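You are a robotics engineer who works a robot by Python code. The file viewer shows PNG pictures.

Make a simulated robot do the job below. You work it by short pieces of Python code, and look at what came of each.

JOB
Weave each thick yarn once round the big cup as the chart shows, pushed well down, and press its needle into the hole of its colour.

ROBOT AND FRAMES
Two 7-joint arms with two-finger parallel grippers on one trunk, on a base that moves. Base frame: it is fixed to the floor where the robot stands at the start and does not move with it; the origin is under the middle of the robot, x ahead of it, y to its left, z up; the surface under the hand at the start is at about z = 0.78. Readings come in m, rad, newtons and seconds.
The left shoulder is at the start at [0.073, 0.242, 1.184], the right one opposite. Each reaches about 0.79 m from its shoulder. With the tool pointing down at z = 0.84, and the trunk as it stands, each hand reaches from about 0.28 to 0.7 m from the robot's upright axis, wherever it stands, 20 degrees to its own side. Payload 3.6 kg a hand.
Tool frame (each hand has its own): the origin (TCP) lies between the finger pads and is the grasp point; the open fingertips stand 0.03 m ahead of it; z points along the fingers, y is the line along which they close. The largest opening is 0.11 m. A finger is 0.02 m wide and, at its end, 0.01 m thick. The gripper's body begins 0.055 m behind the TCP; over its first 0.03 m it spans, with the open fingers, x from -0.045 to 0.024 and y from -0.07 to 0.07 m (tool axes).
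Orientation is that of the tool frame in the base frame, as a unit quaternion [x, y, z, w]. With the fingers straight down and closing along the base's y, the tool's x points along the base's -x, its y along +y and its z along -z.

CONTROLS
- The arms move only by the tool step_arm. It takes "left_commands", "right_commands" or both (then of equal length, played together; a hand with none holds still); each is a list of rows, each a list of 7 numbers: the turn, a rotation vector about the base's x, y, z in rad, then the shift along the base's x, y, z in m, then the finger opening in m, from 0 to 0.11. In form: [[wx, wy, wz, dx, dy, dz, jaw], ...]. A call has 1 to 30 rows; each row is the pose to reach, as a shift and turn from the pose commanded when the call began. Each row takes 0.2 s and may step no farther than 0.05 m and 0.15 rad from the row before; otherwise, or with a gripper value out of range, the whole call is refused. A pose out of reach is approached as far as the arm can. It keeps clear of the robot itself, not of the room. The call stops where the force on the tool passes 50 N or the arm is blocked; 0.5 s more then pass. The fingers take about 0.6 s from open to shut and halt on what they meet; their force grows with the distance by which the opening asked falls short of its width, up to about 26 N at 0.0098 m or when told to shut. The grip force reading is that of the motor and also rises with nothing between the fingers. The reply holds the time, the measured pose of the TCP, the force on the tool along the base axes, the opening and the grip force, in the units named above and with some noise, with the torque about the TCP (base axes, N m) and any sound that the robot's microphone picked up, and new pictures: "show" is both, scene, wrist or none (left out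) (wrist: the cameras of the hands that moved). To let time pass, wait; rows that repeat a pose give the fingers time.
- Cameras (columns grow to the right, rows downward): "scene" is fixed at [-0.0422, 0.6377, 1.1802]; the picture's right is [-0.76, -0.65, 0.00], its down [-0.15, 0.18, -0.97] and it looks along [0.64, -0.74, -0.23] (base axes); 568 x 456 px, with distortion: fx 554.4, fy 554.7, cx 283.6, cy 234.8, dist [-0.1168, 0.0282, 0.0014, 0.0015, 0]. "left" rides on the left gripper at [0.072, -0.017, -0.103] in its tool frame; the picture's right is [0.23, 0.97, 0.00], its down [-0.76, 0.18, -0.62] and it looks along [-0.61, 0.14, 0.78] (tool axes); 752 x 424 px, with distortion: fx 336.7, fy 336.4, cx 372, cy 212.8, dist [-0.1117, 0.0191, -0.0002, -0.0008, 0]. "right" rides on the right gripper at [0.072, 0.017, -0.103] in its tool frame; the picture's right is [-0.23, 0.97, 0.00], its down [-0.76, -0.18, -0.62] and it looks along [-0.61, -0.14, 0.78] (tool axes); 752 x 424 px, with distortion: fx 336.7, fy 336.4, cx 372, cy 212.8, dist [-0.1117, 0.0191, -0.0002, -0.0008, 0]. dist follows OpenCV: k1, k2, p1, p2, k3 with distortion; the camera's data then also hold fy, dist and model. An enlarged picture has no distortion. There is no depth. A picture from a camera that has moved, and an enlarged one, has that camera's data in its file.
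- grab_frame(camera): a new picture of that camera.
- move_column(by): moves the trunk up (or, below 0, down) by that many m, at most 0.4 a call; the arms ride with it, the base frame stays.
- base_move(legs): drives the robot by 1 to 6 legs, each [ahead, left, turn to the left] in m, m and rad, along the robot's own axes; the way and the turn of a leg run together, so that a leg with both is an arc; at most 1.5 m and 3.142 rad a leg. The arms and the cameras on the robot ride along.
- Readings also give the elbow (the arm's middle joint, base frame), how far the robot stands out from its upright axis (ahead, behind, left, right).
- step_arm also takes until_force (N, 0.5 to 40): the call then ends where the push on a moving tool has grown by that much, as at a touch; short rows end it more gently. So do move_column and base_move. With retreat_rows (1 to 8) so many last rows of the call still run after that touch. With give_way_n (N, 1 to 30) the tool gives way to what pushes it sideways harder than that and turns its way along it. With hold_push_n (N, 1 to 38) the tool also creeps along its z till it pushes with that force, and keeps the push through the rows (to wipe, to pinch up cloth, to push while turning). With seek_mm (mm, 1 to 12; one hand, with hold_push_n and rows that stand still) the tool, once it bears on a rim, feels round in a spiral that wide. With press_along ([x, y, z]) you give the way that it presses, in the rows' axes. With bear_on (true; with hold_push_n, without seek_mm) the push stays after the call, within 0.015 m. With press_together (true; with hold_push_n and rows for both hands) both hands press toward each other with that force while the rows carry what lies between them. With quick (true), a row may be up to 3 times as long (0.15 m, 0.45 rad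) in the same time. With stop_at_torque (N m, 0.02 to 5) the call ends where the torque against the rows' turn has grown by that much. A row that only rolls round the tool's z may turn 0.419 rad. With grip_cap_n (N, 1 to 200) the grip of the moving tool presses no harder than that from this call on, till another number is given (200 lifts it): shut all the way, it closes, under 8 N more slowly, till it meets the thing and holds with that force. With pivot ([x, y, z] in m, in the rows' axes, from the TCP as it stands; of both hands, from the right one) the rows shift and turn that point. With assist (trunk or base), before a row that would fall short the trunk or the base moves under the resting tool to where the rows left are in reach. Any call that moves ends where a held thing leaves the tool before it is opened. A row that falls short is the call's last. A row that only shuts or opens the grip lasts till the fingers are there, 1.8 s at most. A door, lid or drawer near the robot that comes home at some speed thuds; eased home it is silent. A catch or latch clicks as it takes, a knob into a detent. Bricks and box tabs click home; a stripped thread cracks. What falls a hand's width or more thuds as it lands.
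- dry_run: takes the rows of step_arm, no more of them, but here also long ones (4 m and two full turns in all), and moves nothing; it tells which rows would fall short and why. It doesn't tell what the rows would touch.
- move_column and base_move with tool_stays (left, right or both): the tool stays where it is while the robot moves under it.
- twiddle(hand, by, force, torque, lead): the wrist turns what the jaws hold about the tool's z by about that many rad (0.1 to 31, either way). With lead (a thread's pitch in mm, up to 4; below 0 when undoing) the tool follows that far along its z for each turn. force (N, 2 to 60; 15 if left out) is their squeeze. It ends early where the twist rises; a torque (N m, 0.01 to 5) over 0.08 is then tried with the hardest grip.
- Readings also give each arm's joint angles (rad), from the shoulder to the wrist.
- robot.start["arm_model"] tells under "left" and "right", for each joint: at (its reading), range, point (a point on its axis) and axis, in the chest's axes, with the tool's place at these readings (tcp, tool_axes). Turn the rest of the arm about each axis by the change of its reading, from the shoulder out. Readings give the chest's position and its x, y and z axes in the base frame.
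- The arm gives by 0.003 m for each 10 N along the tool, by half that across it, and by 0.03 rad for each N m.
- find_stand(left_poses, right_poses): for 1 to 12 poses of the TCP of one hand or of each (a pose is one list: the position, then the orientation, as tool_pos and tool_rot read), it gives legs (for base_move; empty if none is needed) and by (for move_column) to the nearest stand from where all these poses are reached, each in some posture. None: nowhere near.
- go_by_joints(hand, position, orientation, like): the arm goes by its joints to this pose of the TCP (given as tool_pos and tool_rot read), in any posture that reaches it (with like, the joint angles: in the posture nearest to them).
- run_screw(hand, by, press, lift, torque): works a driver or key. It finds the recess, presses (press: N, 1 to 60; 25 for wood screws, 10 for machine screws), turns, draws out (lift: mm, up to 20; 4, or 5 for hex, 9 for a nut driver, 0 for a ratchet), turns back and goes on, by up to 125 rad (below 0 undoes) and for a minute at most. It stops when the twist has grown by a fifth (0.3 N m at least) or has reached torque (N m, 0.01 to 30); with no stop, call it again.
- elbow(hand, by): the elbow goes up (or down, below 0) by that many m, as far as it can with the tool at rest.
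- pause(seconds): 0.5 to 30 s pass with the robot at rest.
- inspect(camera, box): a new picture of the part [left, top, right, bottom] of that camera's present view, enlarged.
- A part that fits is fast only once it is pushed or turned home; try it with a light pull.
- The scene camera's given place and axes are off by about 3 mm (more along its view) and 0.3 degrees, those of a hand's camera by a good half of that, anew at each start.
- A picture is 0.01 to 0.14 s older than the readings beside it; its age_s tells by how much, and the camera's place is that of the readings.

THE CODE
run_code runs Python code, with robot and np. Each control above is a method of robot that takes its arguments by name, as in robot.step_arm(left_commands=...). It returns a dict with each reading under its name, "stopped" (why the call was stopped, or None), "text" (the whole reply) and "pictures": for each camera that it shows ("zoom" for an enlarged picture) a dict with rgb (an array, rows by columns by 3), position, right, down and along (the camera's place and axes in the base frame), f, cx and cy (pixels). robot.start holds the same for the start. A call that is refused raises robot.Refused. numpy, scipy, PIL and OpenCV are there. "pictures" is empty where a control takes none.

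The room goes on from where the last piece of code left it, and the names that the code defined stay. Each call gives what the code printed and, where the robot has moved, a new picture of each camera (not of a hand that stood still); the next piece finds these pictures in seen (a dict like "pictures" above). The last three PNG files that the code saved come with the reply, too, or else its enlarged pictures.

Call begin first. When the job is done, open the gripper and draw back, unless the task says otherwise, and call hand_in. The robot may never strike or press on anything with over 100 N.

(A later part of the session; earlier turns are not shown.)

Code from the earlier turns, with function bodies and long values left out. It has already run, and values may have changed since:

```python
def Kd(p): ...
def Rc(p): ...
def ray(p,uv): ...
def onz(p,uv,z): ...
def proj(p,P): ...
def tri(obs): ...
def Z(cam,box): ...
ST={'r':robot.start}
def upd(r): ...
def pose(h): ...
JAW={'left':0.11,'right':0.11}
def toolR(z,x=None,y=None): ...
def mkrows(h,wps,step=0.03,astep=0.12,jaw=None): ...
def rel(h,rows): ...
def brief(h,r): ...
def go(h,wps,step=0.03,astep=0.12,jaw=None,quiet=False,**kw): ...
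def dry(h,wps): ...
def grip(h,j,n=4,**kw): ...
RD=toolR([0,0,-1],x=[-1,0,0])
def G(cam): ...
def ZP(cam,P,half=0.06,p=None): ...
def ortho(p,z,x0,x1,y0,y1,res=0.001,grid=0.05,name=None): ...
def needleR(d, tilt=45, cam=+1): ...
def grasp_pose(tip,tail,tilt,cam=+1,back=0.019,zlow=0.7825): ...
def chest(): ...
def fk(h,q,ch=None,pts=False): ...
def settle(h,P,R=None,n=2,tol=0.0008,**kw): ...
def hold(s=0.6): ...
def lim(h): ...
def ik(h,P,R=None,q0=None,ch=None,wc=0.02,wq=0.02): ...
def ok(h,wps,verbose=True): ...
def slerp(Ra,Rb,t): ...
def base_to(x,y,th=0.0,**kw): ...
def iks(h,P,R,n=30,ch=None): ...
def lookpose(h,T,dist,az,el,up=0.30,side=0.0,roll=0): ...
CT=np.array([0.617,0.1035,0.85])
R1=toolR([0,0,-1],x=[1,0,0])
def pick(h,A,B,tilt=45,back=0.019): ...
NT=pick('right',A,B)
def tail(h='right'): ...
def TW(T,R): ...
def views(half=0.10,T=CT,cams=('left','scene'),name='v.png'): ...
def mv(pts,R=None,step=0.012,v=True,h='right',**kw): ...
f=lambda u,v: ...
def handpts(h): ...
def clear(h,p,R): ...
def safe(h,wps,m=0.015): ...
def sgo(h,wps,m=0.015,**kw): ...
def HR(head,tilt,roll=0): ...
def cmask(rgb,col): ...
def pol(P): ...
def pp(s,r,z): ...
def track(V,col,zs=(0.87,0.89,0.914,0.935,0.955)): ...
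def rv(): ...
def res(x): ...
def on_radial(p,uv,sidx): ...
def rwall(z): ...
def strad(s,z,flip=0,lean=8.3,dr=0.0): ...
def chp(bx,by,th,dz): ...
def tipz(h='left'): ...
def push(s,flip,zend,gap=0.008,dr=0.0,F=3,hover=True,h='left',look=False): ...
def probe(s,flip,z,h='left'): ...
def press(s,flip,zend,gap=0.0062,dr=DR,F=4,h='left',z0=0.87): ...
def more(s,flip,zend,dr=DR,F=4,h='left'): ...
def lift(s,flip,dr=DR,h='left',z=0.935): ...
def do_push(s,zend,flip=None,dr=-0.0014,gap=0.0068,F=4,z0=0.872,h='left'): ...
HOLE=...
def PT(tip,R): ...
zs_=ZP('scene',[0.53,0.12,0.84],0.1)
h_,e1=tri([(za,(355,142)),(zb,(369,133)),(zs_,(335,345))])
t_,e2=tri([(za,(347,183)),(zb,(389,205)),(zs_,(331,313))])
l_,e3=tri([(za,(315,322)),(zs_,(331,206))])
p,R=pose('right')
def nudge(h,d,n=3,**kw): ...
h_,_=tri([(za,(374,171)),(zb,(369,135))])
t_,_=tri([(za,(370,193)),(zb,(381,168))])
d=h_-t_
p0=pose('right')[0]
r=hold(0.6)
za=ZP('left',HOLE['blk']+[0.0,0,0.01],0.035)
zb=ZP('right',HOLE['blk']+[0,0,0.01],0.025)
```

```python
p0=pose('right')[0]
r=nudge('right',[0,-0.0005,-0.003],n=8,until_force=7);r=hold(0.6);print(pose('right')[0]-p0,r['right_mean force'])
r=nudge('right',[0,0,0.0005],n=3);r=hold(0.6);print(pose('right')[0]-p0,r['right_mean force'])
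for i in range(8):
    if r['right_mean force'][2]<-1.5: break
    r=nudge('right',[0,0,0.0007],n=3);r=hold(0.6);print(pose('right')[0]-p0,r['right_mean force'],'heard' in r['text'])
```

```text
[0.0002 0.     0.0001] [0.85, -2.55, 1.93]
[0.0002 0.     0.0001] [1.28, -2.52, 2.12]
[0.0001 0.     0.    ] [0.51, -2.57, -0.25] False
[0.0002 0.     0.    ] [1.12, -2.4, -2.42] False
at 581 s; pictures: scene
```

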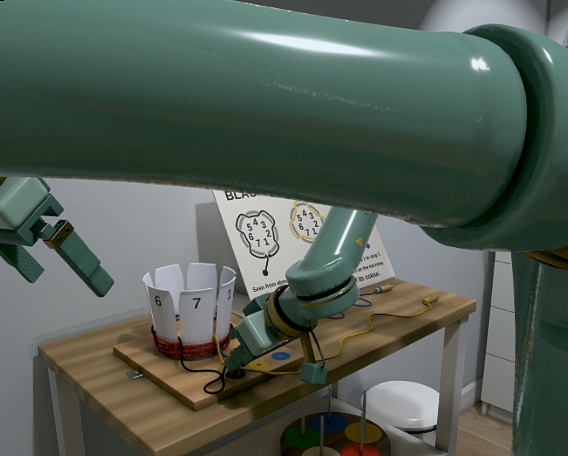

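```python
nudge('right',[0,0,-0.001],n=3)
grip('right',0.028,n=3)
p,R=pose('right')
go('right',[(p+[-0.02,0,0.012],R),(p+[-0.06,-0.01,0.05],R)],step=0.008,until_force=4);hold(0.6)
za=ZP('left',HOLE['blk']+[0.03,0,0.02],0.08);zb=ZP('right',HOLE['blk']+[0,0,0.02],0.05)
```

```text
right t 582.7 pos [0.4709 0.1285 0.8351] F [0.1, -0.1, 0.3] open 0.0276 grip 0.1 stop: None
right t 586.3 pos [0.4095 0.1193 0.8848] F [-0.5, 0.2, 0.0] open 0.0276 grip 0.0 stop: None
at 587 s; pictures: scene, right, 865_zoom.png, 867_zoom.png
```

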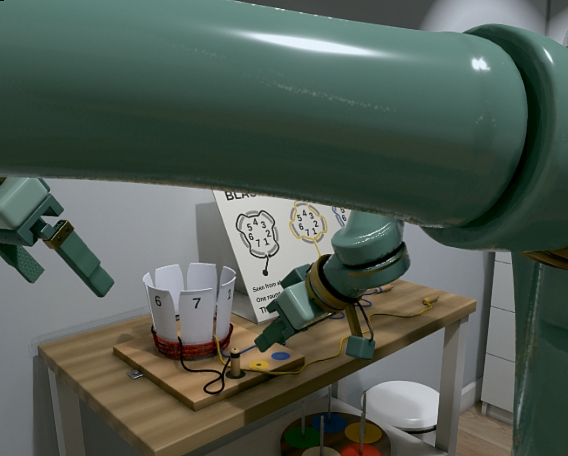

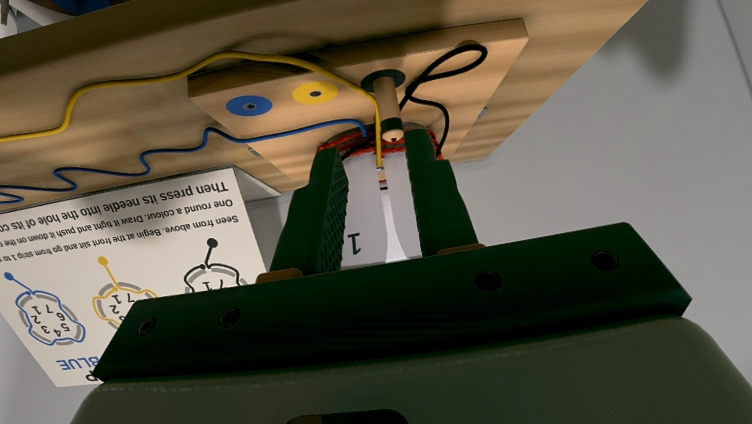

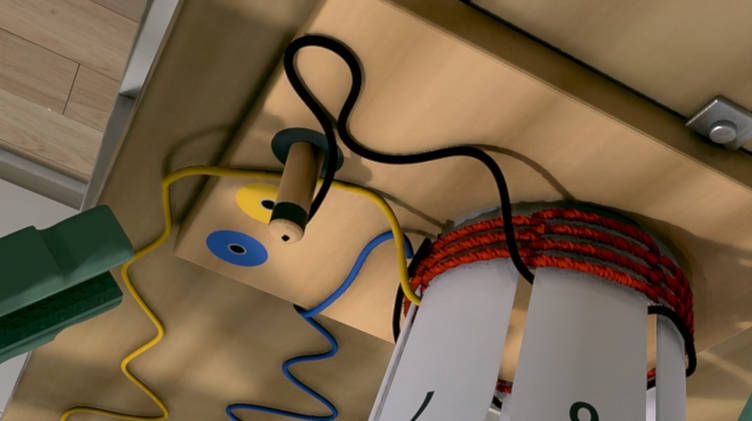

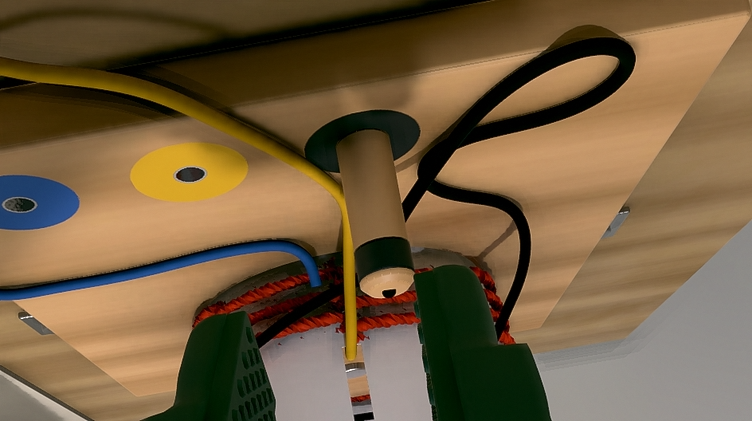

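```python
NT=None
sgo('right',[([0.38,0.0,1.02],RD)],jaw=0.04)
PL,RL=lookpose('left',CT,0.48,150,50)
sgo('left',[(PL,RL)])
base_to(-0.02,0.0,0.0,tool_stays='left')
r=upd(robot.move_column(by=0.04,tool_stays='both'));print(r['chest position'])
Ay=np.array([0.424,-0.408,0.788]);By=np.array([0.43,-0.355,0.788])
Pb,Rb=grasp_pose(Ay,By,45)
wp=[([0.40,-0.2,1.04],toolR([0,0,-1],x=[0,1,0])),([0.41,-0.28,1.03],R1),([0.42,-0.32,0.97],needleR([0,-1],20)),(Pb+[0,0,0.05],Rb)]
print(ok('right',wp+[(Pb,Rb)]))
sgo('right',wp,jaw=0.04);hold()
print(ST['r']['right_joint angles'])
zz=ZP('right',(Ay+By)/2,0.05)
```

```text
right t 588.8 pos [ 0.3788 -0.0009  1.0187] F [0.3, -0.7, 0.4] open 0.0399 grip 0.2 stop: None
left t 590.8 pos [0.4419 0.213  1.1411] F [0.7, -1.0, 0.7] open 0.1098 grip 0.0 stop: None
base [-0.0187, 0.0035, 0.0] None
[0.0327, 0.0029, 1.1927]
right hand would fall short: row 9, 10, 11, 12, 13, 14, 15 (row 9: joint 3, 7 at its end (1 is at the shoulder); short by 0.008 m and 2.391 rad; another posture of the arm reaches the last pose; with assist the robot looks for a place from which the rows are in reach)
False
right hand would fall short: row 9, 10, 11, 12, 13, 14 (row 9: joint 3, 7 at its end (1 is at the shoulder); short by 0.008 m and 2.391 rad; another posture of the arm reaches the last pose; with assist the robot looks for a place from which the rows are in reach)
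Traceback (most recent call last):
  File "code89", line 12, in <module>
    sgo('right',wp,jaw=0.04);hold()
    ~~~^^^^^^^^^^^^^^^^^^^^^
  File "code36", line 23, in sgo
    if not ok(h,wps): raise RuntimeError('not in reach')
                      ^^^^^^^^^^^^^^^^^^^^^^^^^^^^^^^^^^
RuntimeError: not in reach
at 594 s; pictures: scene, right, left
```

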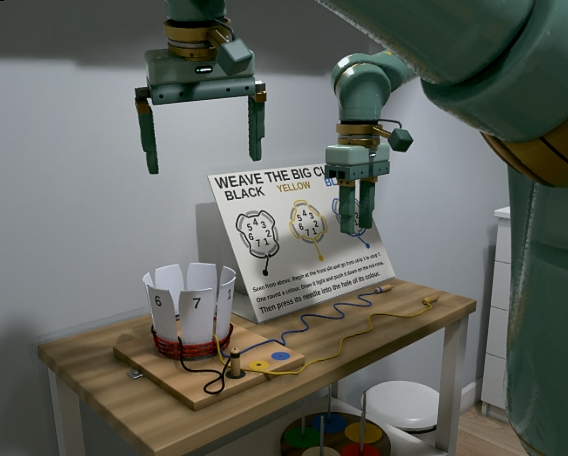

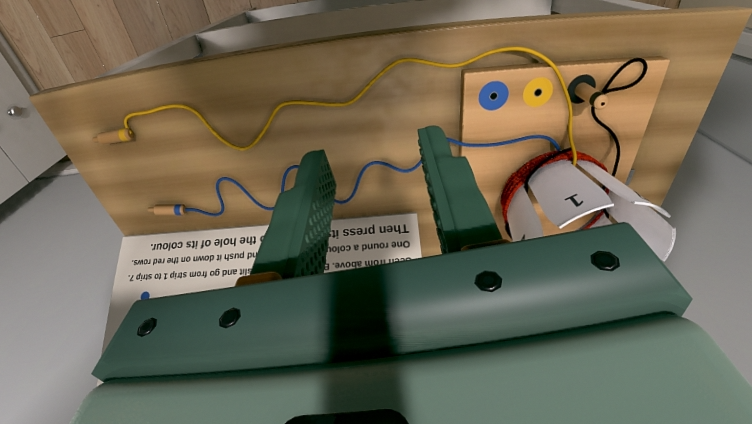

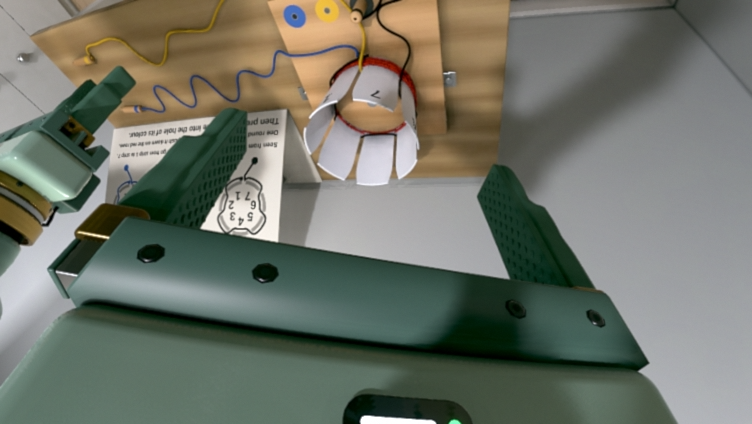

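```python
sgo('right',wp[:1],jaw=0.04)
sgo('right',wp[1:2],jaw=0.04)
print(ok('right',wp[2:]+[(Pb,Rb)]))
sgo('right',wp[2:],jaw=0.04);hold()
print(ST['r']['right_joint angles'])
zz=ZP('right',(Ay+By)/2,0.05)
```

```text
right t 597.4 pos [ 0.4022 -0.1998  1.0399] F [-0.6, -1.3, -0.3] open 0.0399 grip 0.1 stop: None
right t 600.6 pos [ 0.4084 -0.2818  1.03  ] F [-0.2, -0.1, 0.2] open 0.0399 grip 0.0 stop: None
True
right t 604.6 pos [ 0.4293 -0.3591  0.8601] F [0.1, -0.9, 0.4] open 0.0399 grip 0.0 stop: None
[1.78, 0.595, -2.363, 1.7, -2.485, 1.916, 2.255]
at 605 s; pictures: scene, right, 887_zoom.png
```

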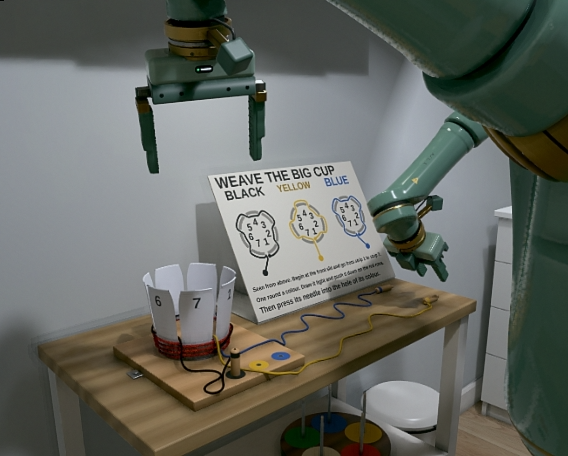

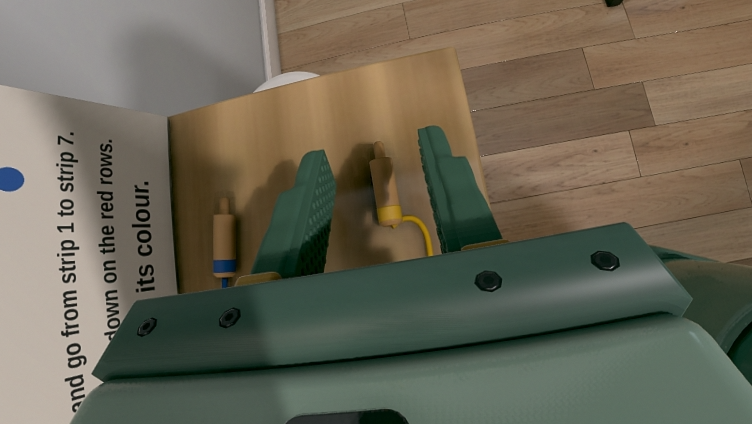

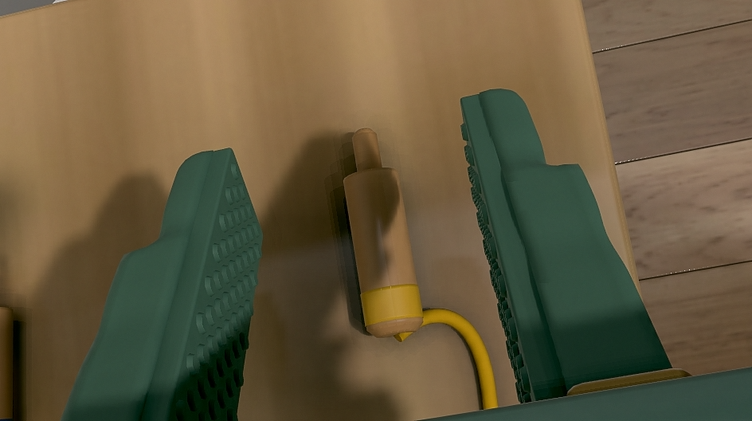

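```python
A=onz(zz,(364,128),0.788);B=onz(zz,(395,337),0.788);print(A,B,np.linalg.norm(A-B))
NT=pick('right',A,B,back=0.020);print(NT)
wp=[(pose('right')[0]+[0,0.005,0.05],pose('right')[1]),TW([0.46,-0.30,0.98],needleR([0.3,-1],35)),TW([0.48,-0.22,1.14],needleR([1,-0.5],45))]
sgo('right',wp,step=0.02,astep=0.08)
RW=HR(20,72,-90)
wp=[TW([0.50,-0.14,1.24],HR(10,58,-45)),TW([0.52,-0.05,1.31],RW)]
sgo('right',wp,step=0.02,astep=0.08);hold(1)
print(tail(),ST['r']['right_joint angles'])
V=views()
```

```text
[ 0.4235 -0.4037  0.788 ] [ 0.4303 -0.3511  0.788 ] 0.05302968628931135
right t 610.6 pos [ 0.4299 -0.3574  0.8088] F [-0.7, -0.8, 1.8] open 0.0393 grip 0.1 stop: stopped in row 10 (right hand): the force on the tool changed by as much as was asked; the commanded pose now lies on the row's line, as far along as the tool got
touch [ 0.4299 -0.3574  0.8088] plan [ 0.4295 -0.3569  0.8108]
right t 612.1 pos [ 0.4294 -0.3578  0.8101] F [0.2, -0.5, -1.1] open 0.0124 grip 25.7 stop: None
(array([ 0.0171, -0.    ,  0.0483]), array([-0.0204, -0.    ,  0.0108]))
right t 617.5 pos [ 0.4854 -0.2235  1.1622] F [0.7, -0.5, 0.2] open 0.0124 grip 25.7 stop: None
right t 623.8 pos [ 0.5052 -0.0356  1.3119] F [-0.7, 0.1, 0.2] open 0.013 grip 25.8 stop: None
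[ 0.5217 -0.0514  1.3085] [2.683, 0.471, -2.04, 2.047, -2.428, 1.004, -0.178]
at 625 s; pictures: scene, right, 903_zoom.png, 905_zoom.png
```

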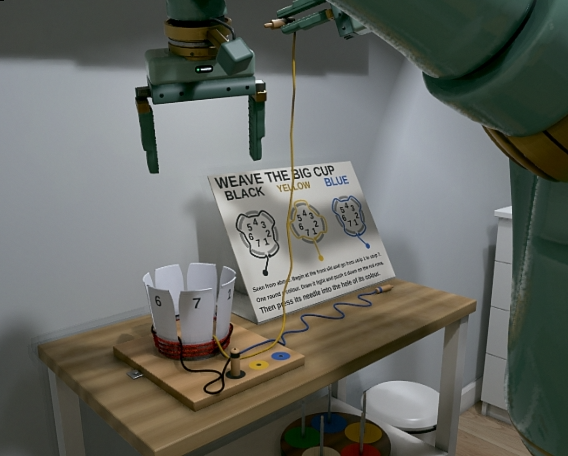

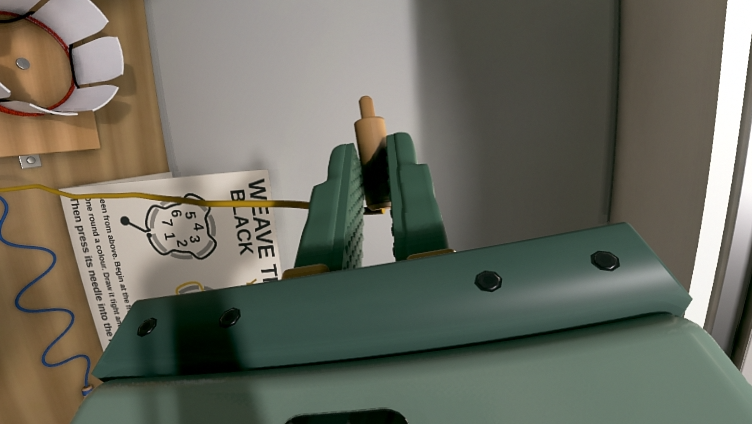

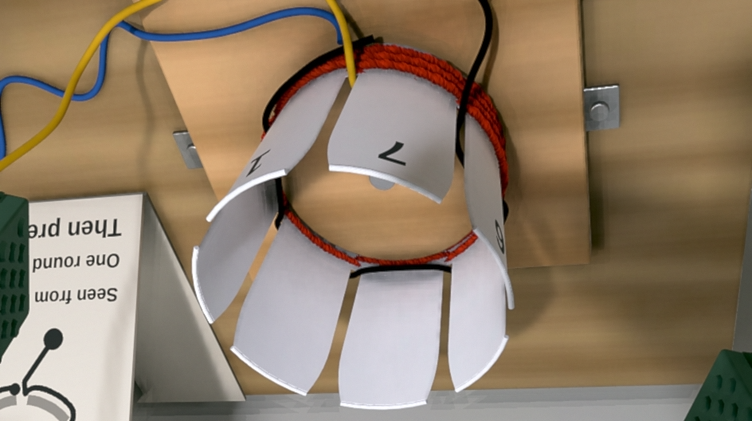

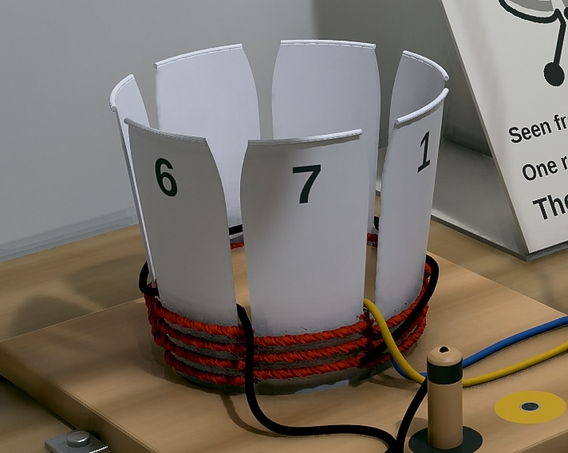

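```python
PL2,RL2=lookpose('left',CT,0.48,120,45)
sgo('left',[(PL2,RL2)]);hold(0.5)
V=mv([[0.47,0.04,1.37],[0.47,0.115,1.41]],v=False)
V=mv([[0.485,0.117,1.45]],until_force=2.5,step=0.004)
```

```text
left t 626.3 pos [0.5091 0.3079 1.1234] F [0.5, 0.3, 0.1] open 0.1098 grip 0.1 stop: None
tail [0.4699 0.1153 1.4115] F [0.2, 0.4, -0.8]
tail [0.4858 0.119  1.4498] F [-1.0, 0.6, -0.6]
at 635 s; pictures: scene, right, left, 917_zoom.png, 919_zoom.png
```

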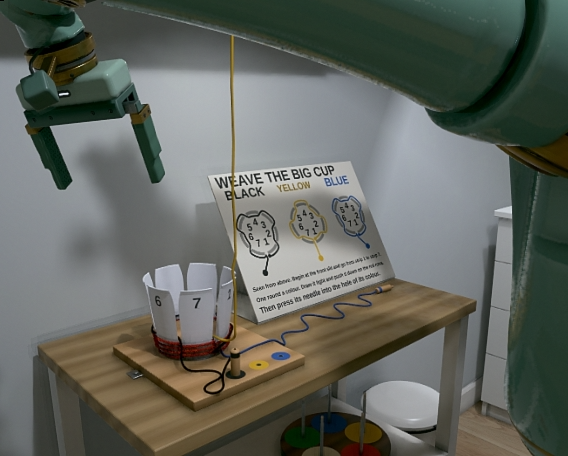

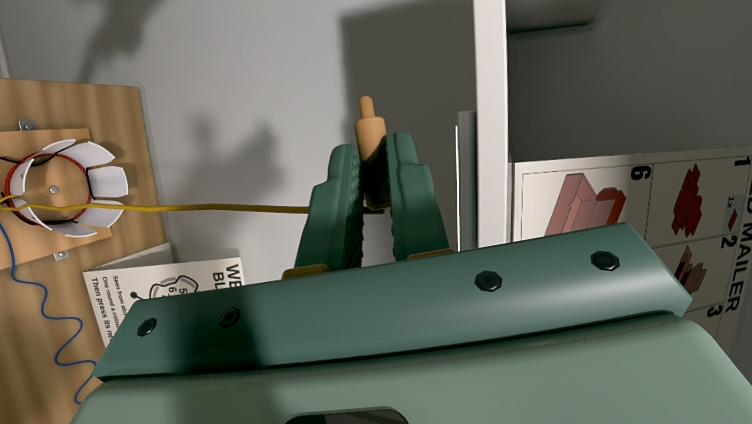

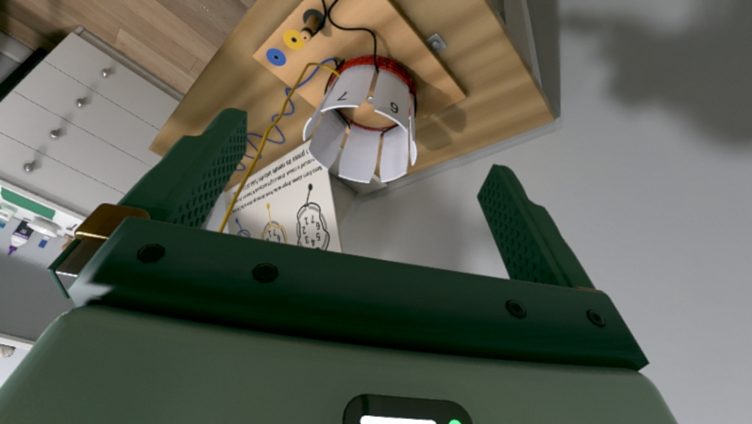

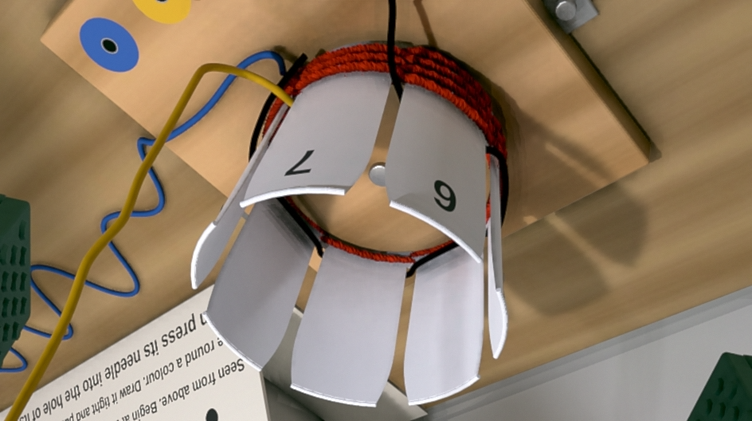

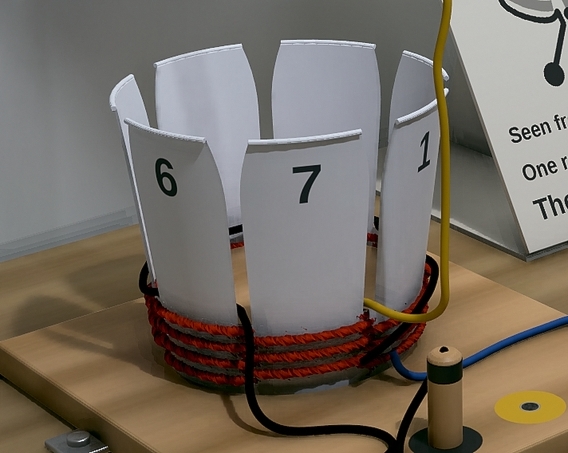

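```python
V=mv([[0.50,0.117,1.47],[0.505,0.117,1.50]],until_force=1.8,step=0.002)
print(clear('right',*pose('right')),ST['r']['right_mean force'])
```

```text
tail [0.5038 0.1158 1.4994] F [-0.5, 0.5, -2.2]
{'cupboard': np.float64(0.05883265283048318), 'wall': np.float64(0.3368326528304832), 'chart': np.float64(0.44049872443168475)} [0.33, -0.23, -2.04]
at 643 s; pictures: scene, right, 925_zoom.png, 927_zoom.png
```

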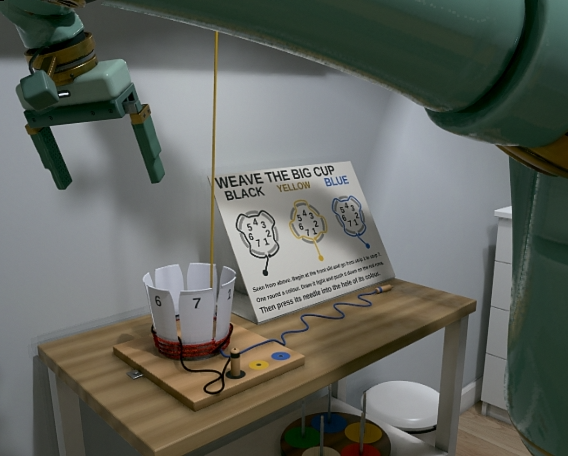

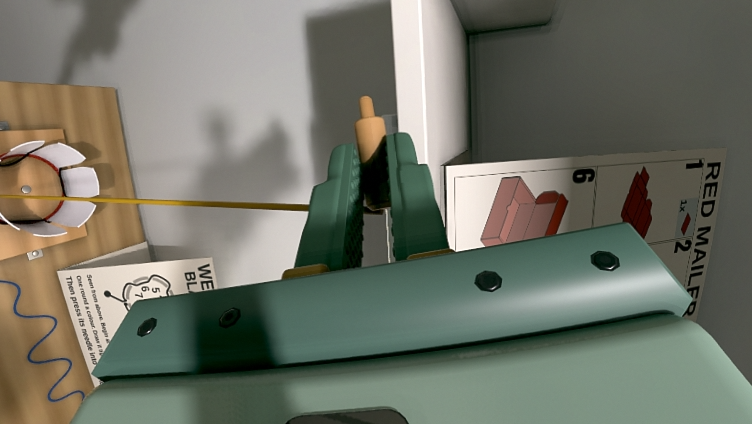

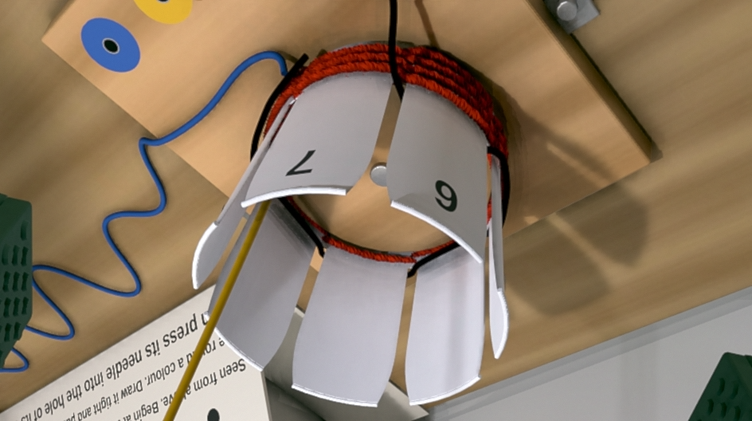

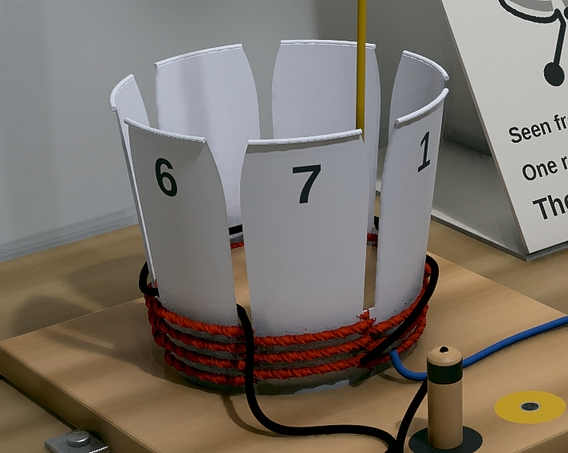

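```python
V=mv([[0.50,0.10,1.485],[0.49,0.0,1.47],[0.48,-0.12,1.432],[0.475,-0.22,1.38]],until_force=3)
```

```text
tail [ 0.4722 -0.2194  1.3804] F [-0.4, 0.1, -1.0]
at 660 s; pictures: scene, right, 934_zoom.png, 936_zoom.png
```

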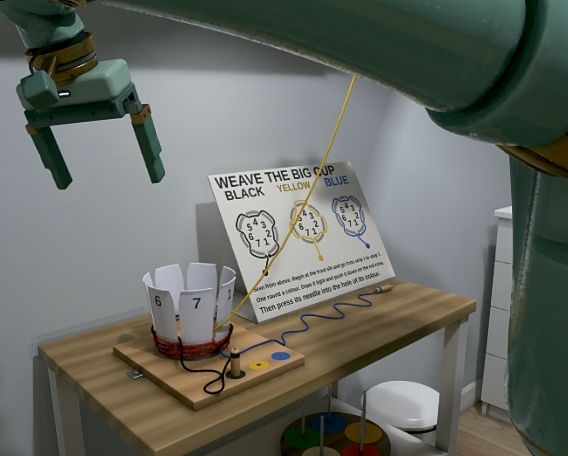

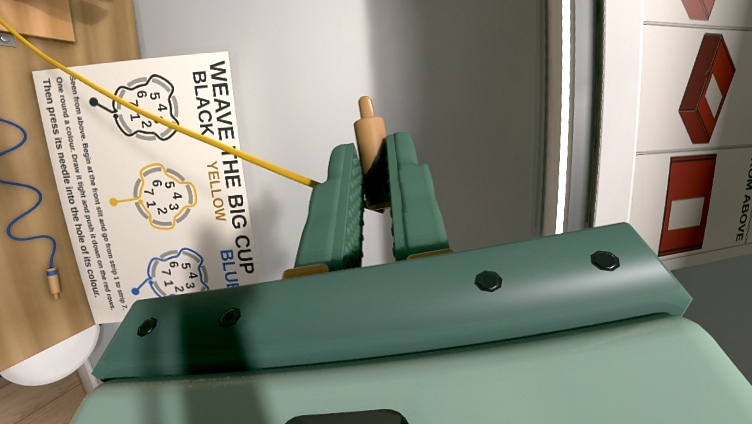

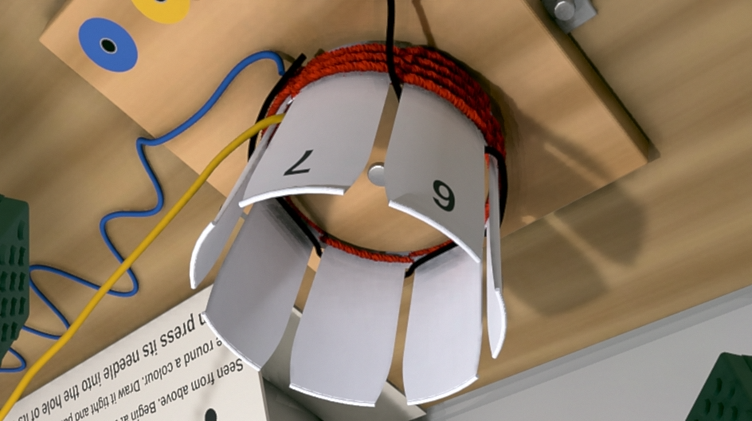

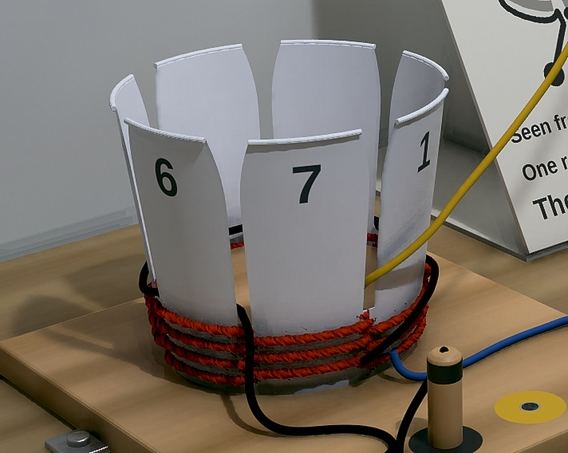

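```python
def tension(piv,h='right',s=0.6):
    r=hold(s);u=tail(h)-piv;u/=np.linalg.norm(u);return float(-np.array(r[h+'_mean force'])@u)
def taut(piv,pts,R=None,Td=1.2,ds=0.025,k=0.003,h='right',rho=None,verbose=True):
    R0=pose(h)[1];R=R0 if R is None else R
    piv=np.array(piv,float);rho=np.linalg.norm(tail(h)-piv) if rho is None else rho
    dirs=[];u0=(tail(h)-piv)/np.linalg.norm(tail(h)-piv)
    for p in pts:
        u1=(np.array(p,float)-piv);u1/=np.linalg.norm(u1);n=max(1,int(np.ceil(np.linalg.norm(u1-u0)*rho/ds)))
        for i in range(1,n+1):
            u=u0+(u1-u0)*i/n;dirs.append(u/np.linalg.norm(u))
        u0=u1
    full=[TW(piv+rho*u,slerp(R0,R,(i+1)/len(dirs))) for i,u in enumerate(dirs)]
    if not safe(h,full) or not ok(h,full[::max(1,len(full)//8)]+full[-1:]): raise RuntimeError('path')
    log=[]
    for i,u in enumerate(dirs):
        r=go(h,[TW(piv+rho*u,slerp(R0,R,(i+1)/len(dirs)))],step=0.006,astep=0.06,until_force=3,quiet=True)
        T_=tension(piv,h);rho=np.linalg.norm(tail(h)-piv)+float(np.clip(k*(Td-T_),-0.005,0.004));log.append((round(rho,3),round(T_,1)))
    if verbose: print(log)
    print('tail',tail(h))
    return rho
V=mv([[0.47,-0.08,1.42],[0.47,0.06,1.44],[0.48,0.118,1.455]],v=False)
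V=mv([[0.50,0.117,1.475],[0.51,0.116,1.498]],until_force=1.8,step=0.002)
AY=np.array([0.568,0.108,0.812]);print(tension(AY),np.linalg.norm(tail()-AY))
```

```text
tail [0.4787 0.1169 1.4548] F [-0.3, 0.8, 0.8]
tail [0.5112 0.1165 1.4991] F [-0.5, 0.0, -0.9]
1.2563128980748608 0.6894899204661654
at 675 s; pictures: scene, right, 946_zoom.png, 948_zoom.png
```

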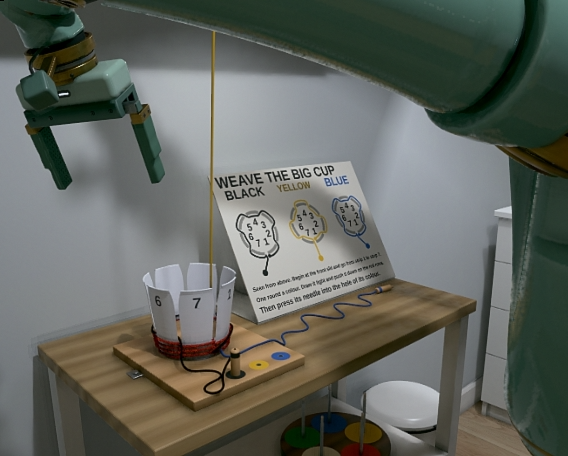

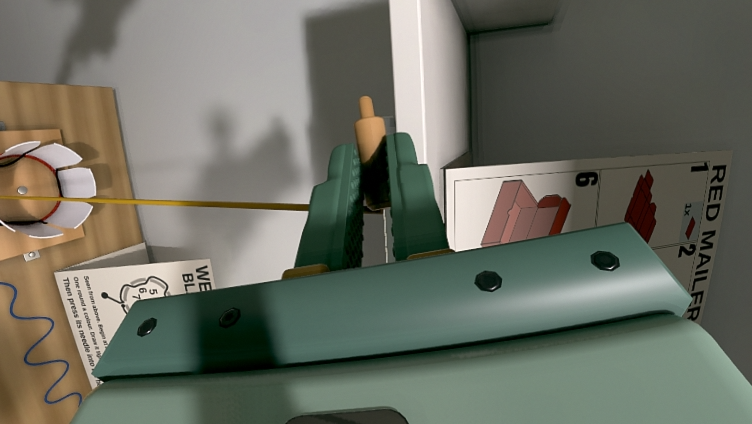

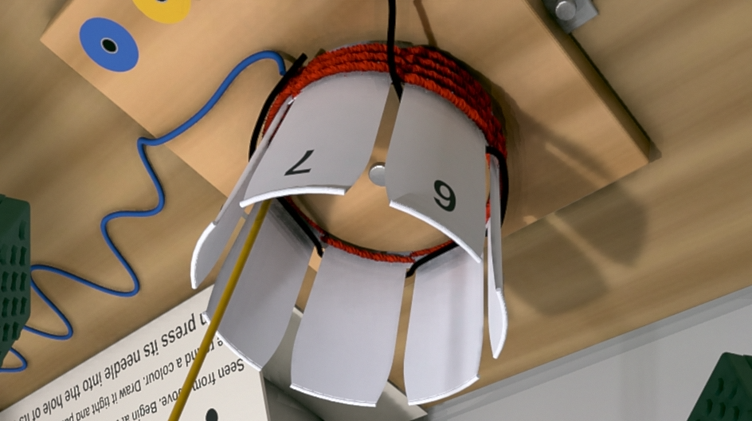

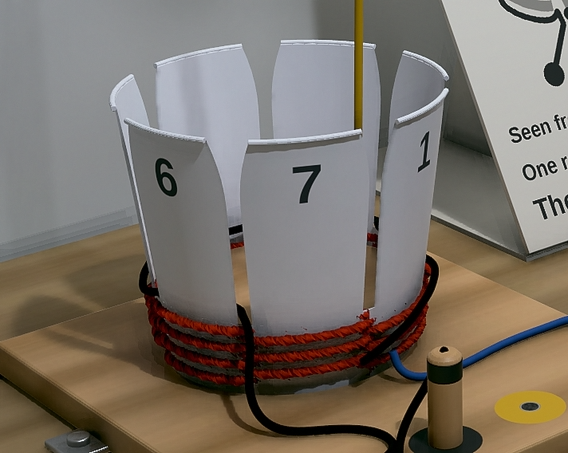

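```python
taut(AY,[[0.525,0.05,1.497],[0.515,-0.08,1.475],[0.50,-0.2,1.425]])
V=views()
```

```text
[(np.float64(0.689), 1.4), (np.float64(0.688), 1.7), (np.float64(0.69), 0.3), (np.float64(0.688), 1.9), (np.float64(0.688), 0.8), (np.float64(0.689), 1.3), (np.float64(0.688), 1.1), (np.float64(0.687), 1.8), (np.float64(0.689), 1.1), (np.float64(0.689), 0.7), (np.float64(0.688), 1.4), (np.float64(0.688), 1.4), (np.float64(0.689), 1.0), (np.float64(0.687), 1.2), (np.float64(0.688), 1.3)]
tail [ 0.5011 -0.1984  1.4249]
at 705 s; pictures: scene, right, 983_zoom.png, 985_zoom.png
```

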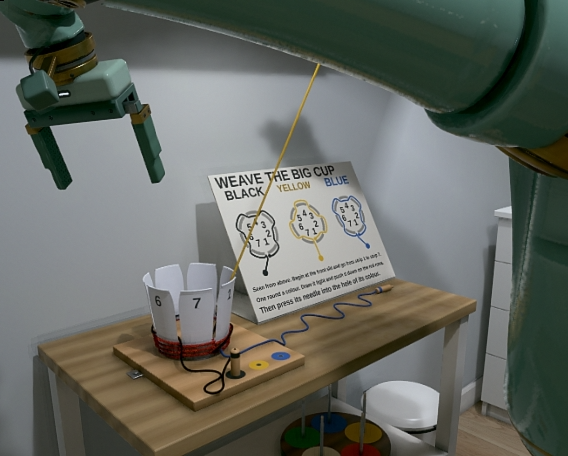

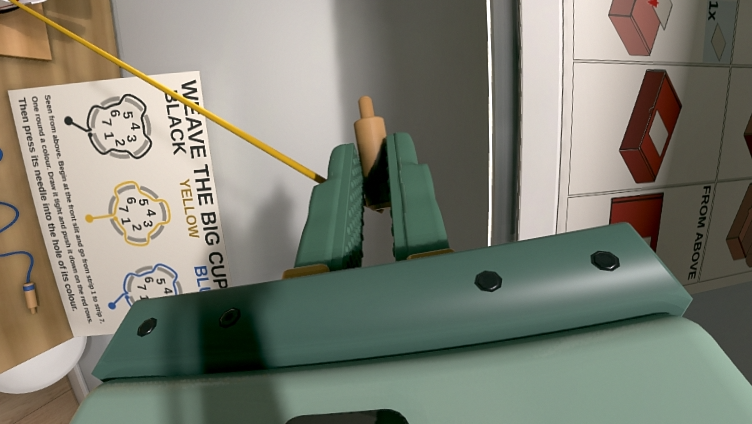

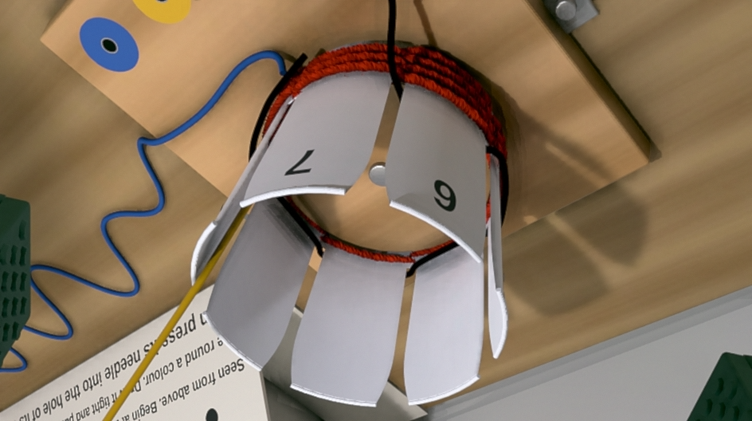

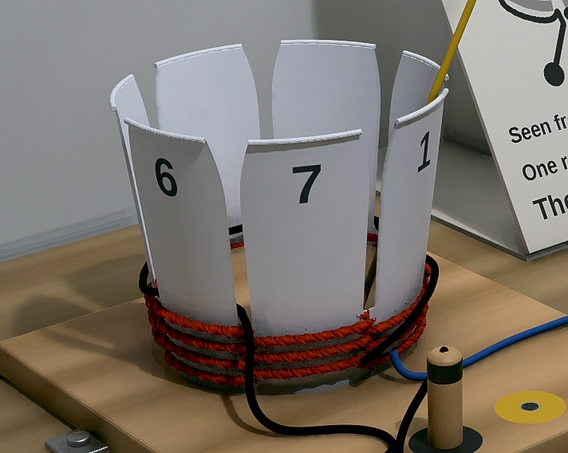

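```python
taut(AY,[[0.50,-0.30,1.36],[0.53,-0.42,1.25]],R=HR(10,60,-90))
V=views()
```

```text
[(np.float64(0.689), 1.4), (np.float64(0.686), 1.4), (np.float64(0.686), 1.8), (np.float64(0.686), 1.0), (np.float64(0.686), 0.9), (np.float64(0.685), 1.6), (np.float64(0.684), 1.5), (np.float64(0.684), 1.2), (np.float64(0.685), 1.4), (np.float64(0.684), 1.2), (np.float64(0.681), 2.1), (np.float64(0.68), 1.8)]
tail [ 0.5313 -0.4168  1.2458]
at 728 s; pictures: scene, right, 1013_zoom.png, 1015_zoom.png
```

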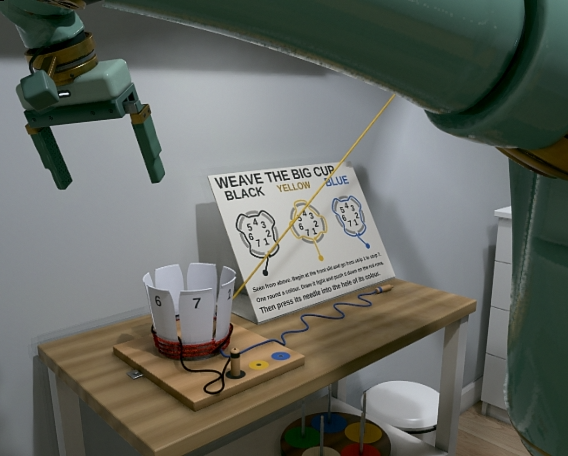

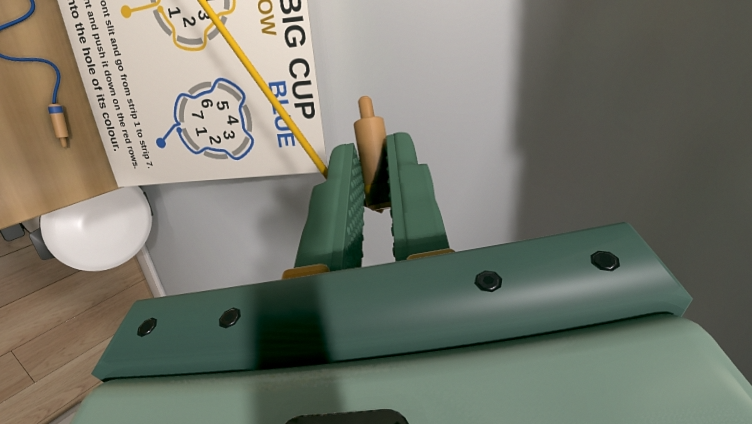

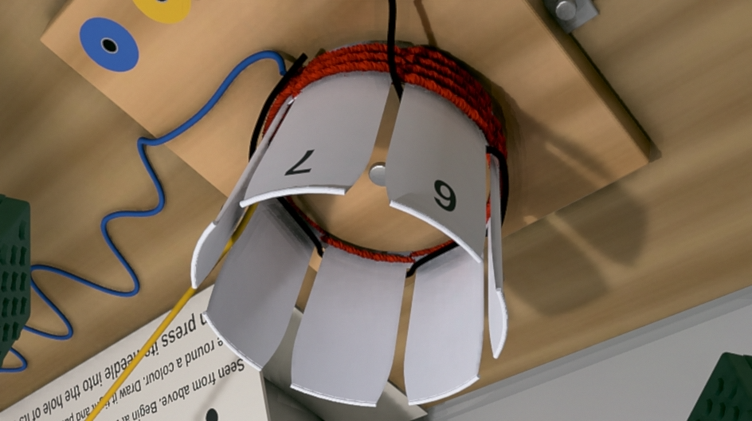

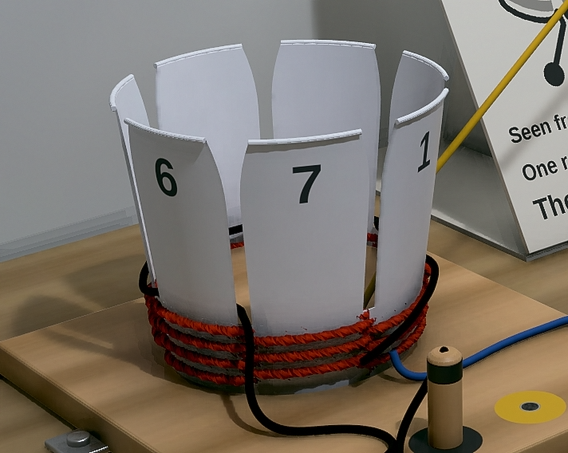

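```python
RLow=HR(0,35,-90)
wp=[TW([0.52,-0.46,1.13],slerp(pose('right')[1],RLow,0.5)),TW([0.50,-0.52,0.98],RLow),TW([0.49,-0.535,0.86],RLow)]
sgo('right',wp,step=0.012,astep=0.08,until_force=3);hold(0.5)
V=mv([[0.485,-0.58,0.83]],R=RLow,step=0.002,until_force=2)
print(ST['r']['right_mean force'])
```

```text
right t 745.8 pos [ 0.4846 -0.5129  0.868 ] F [-0.6, -0.1, -0.5] open 0.0128 grip 26.1 stop: None
stopped in row 10 (right hand): the force on the tool changed by as much as was asked; the commanded pose now lies on the row's line, as far along as the tool got
tail [ 0.4901 -0.5433  0.8529] F [0.3, 1.5, -0.4]
[0.26, 1.64, 0.27]
at 750 s; pictures: scene, right, 1025_zoom.png, 1027_zoom.png
```

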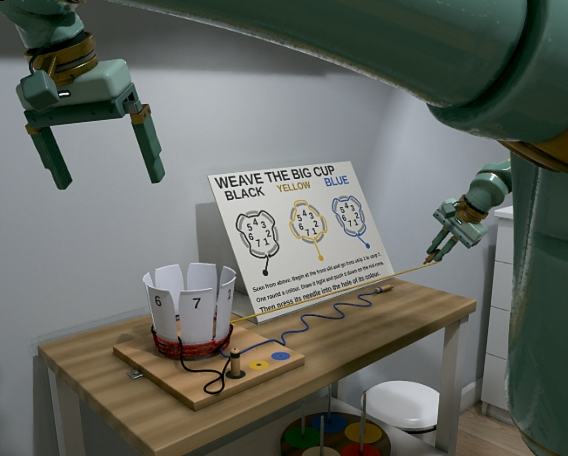

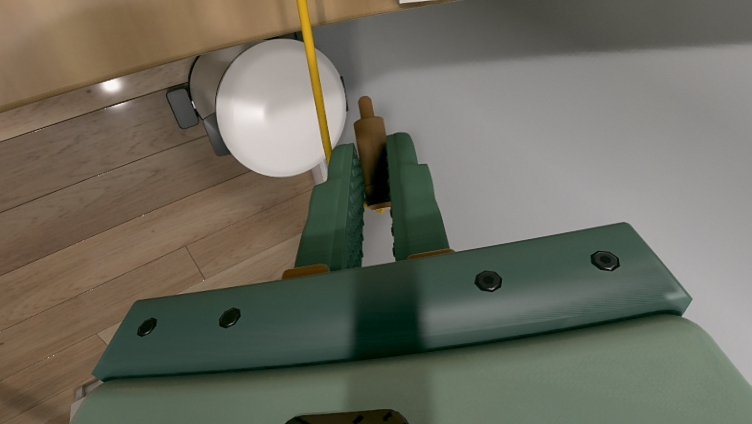

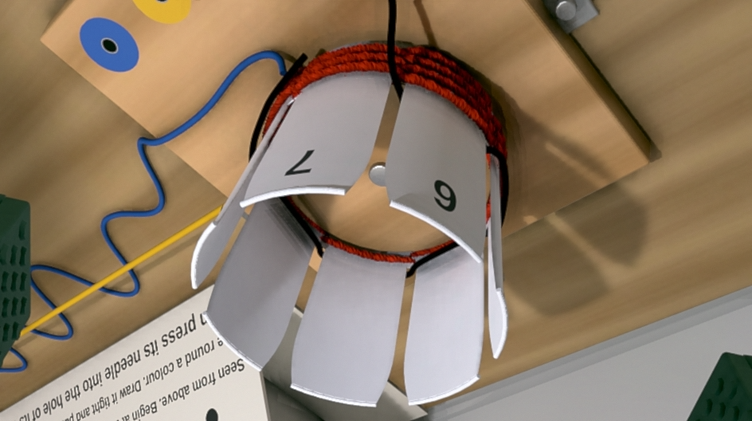

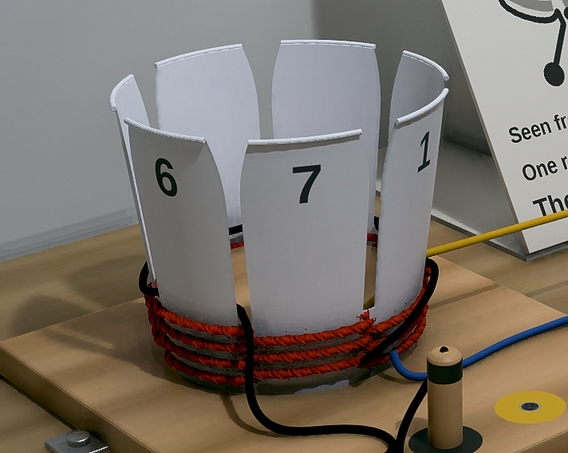

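```python
RW=HR(20,72,-90)
wp=[TW([0.495,-0.50,0.87],RLow),TW([0.51,-0.44,1.05],RLow),TW([0.56,-0.33,1.22],slerp(RW,RLow,0.5)),TW([0.62,-0.22,1.31],RW)]
sgo('right',wp,step=0.015,astep=0.08);hold(0.5)
base_to(0.04,0.0,0.0,tool_stays='both')
V=mv([[0.70,-0.10,1.33],[0.68,-0.01,1.33]],step=0.01)
```

```text
right t 758.8 pos [ 0.6042 -0.2045  1.3115] F [-0.1, 0.8, 0.2] open 0.0128 grip 25.7 stop: None
base [0.042, -0.0017, -0.001] None
tail [ 0.6786 -0.0107  1.3293] F [-0.8, -0.7, 0.0]
at 768 s; pictures: scene, right, 1038_zoom.png, 1040_zoom.png
```

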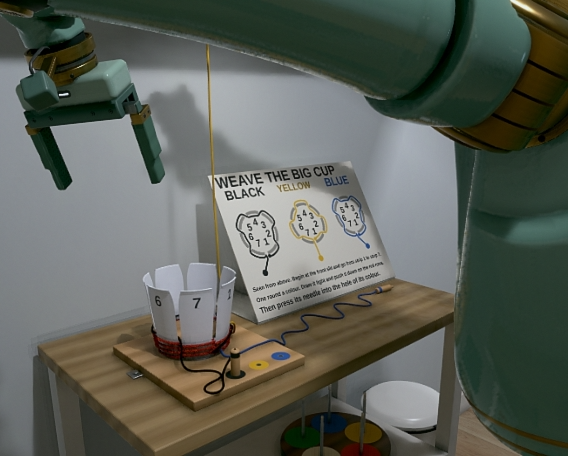

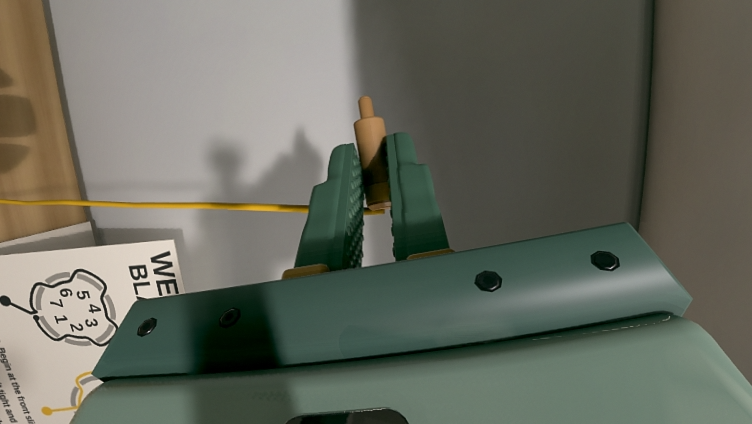

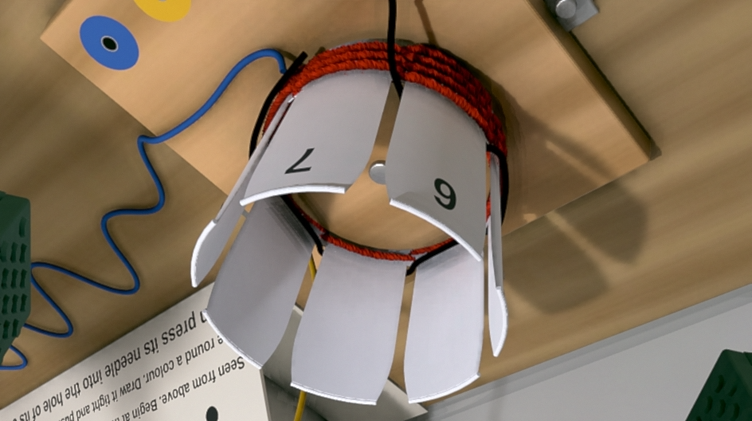

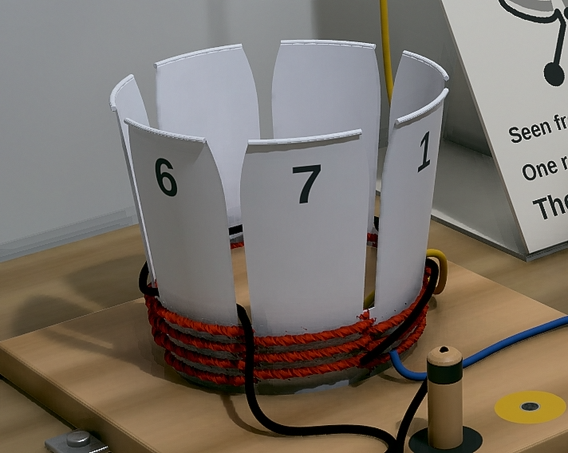

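```python
V=mv([[0.635,0.0,1.335],[0.63,0.035,1.335]],step=0.008)
track(V,'yel',zs=(0.88,0.90,0.92,0.94))
```

```text
tail [0.6298 0.0372 1.3349] F [0.0, 0.2, 0.4]
z0.880 
z0.900 
z0.920 (0.629,0.034 r0.070 s2.12)
z0.940
at 771 s; pictures: scene, right, 1046_zoom.png, 1048_zoom.png
```

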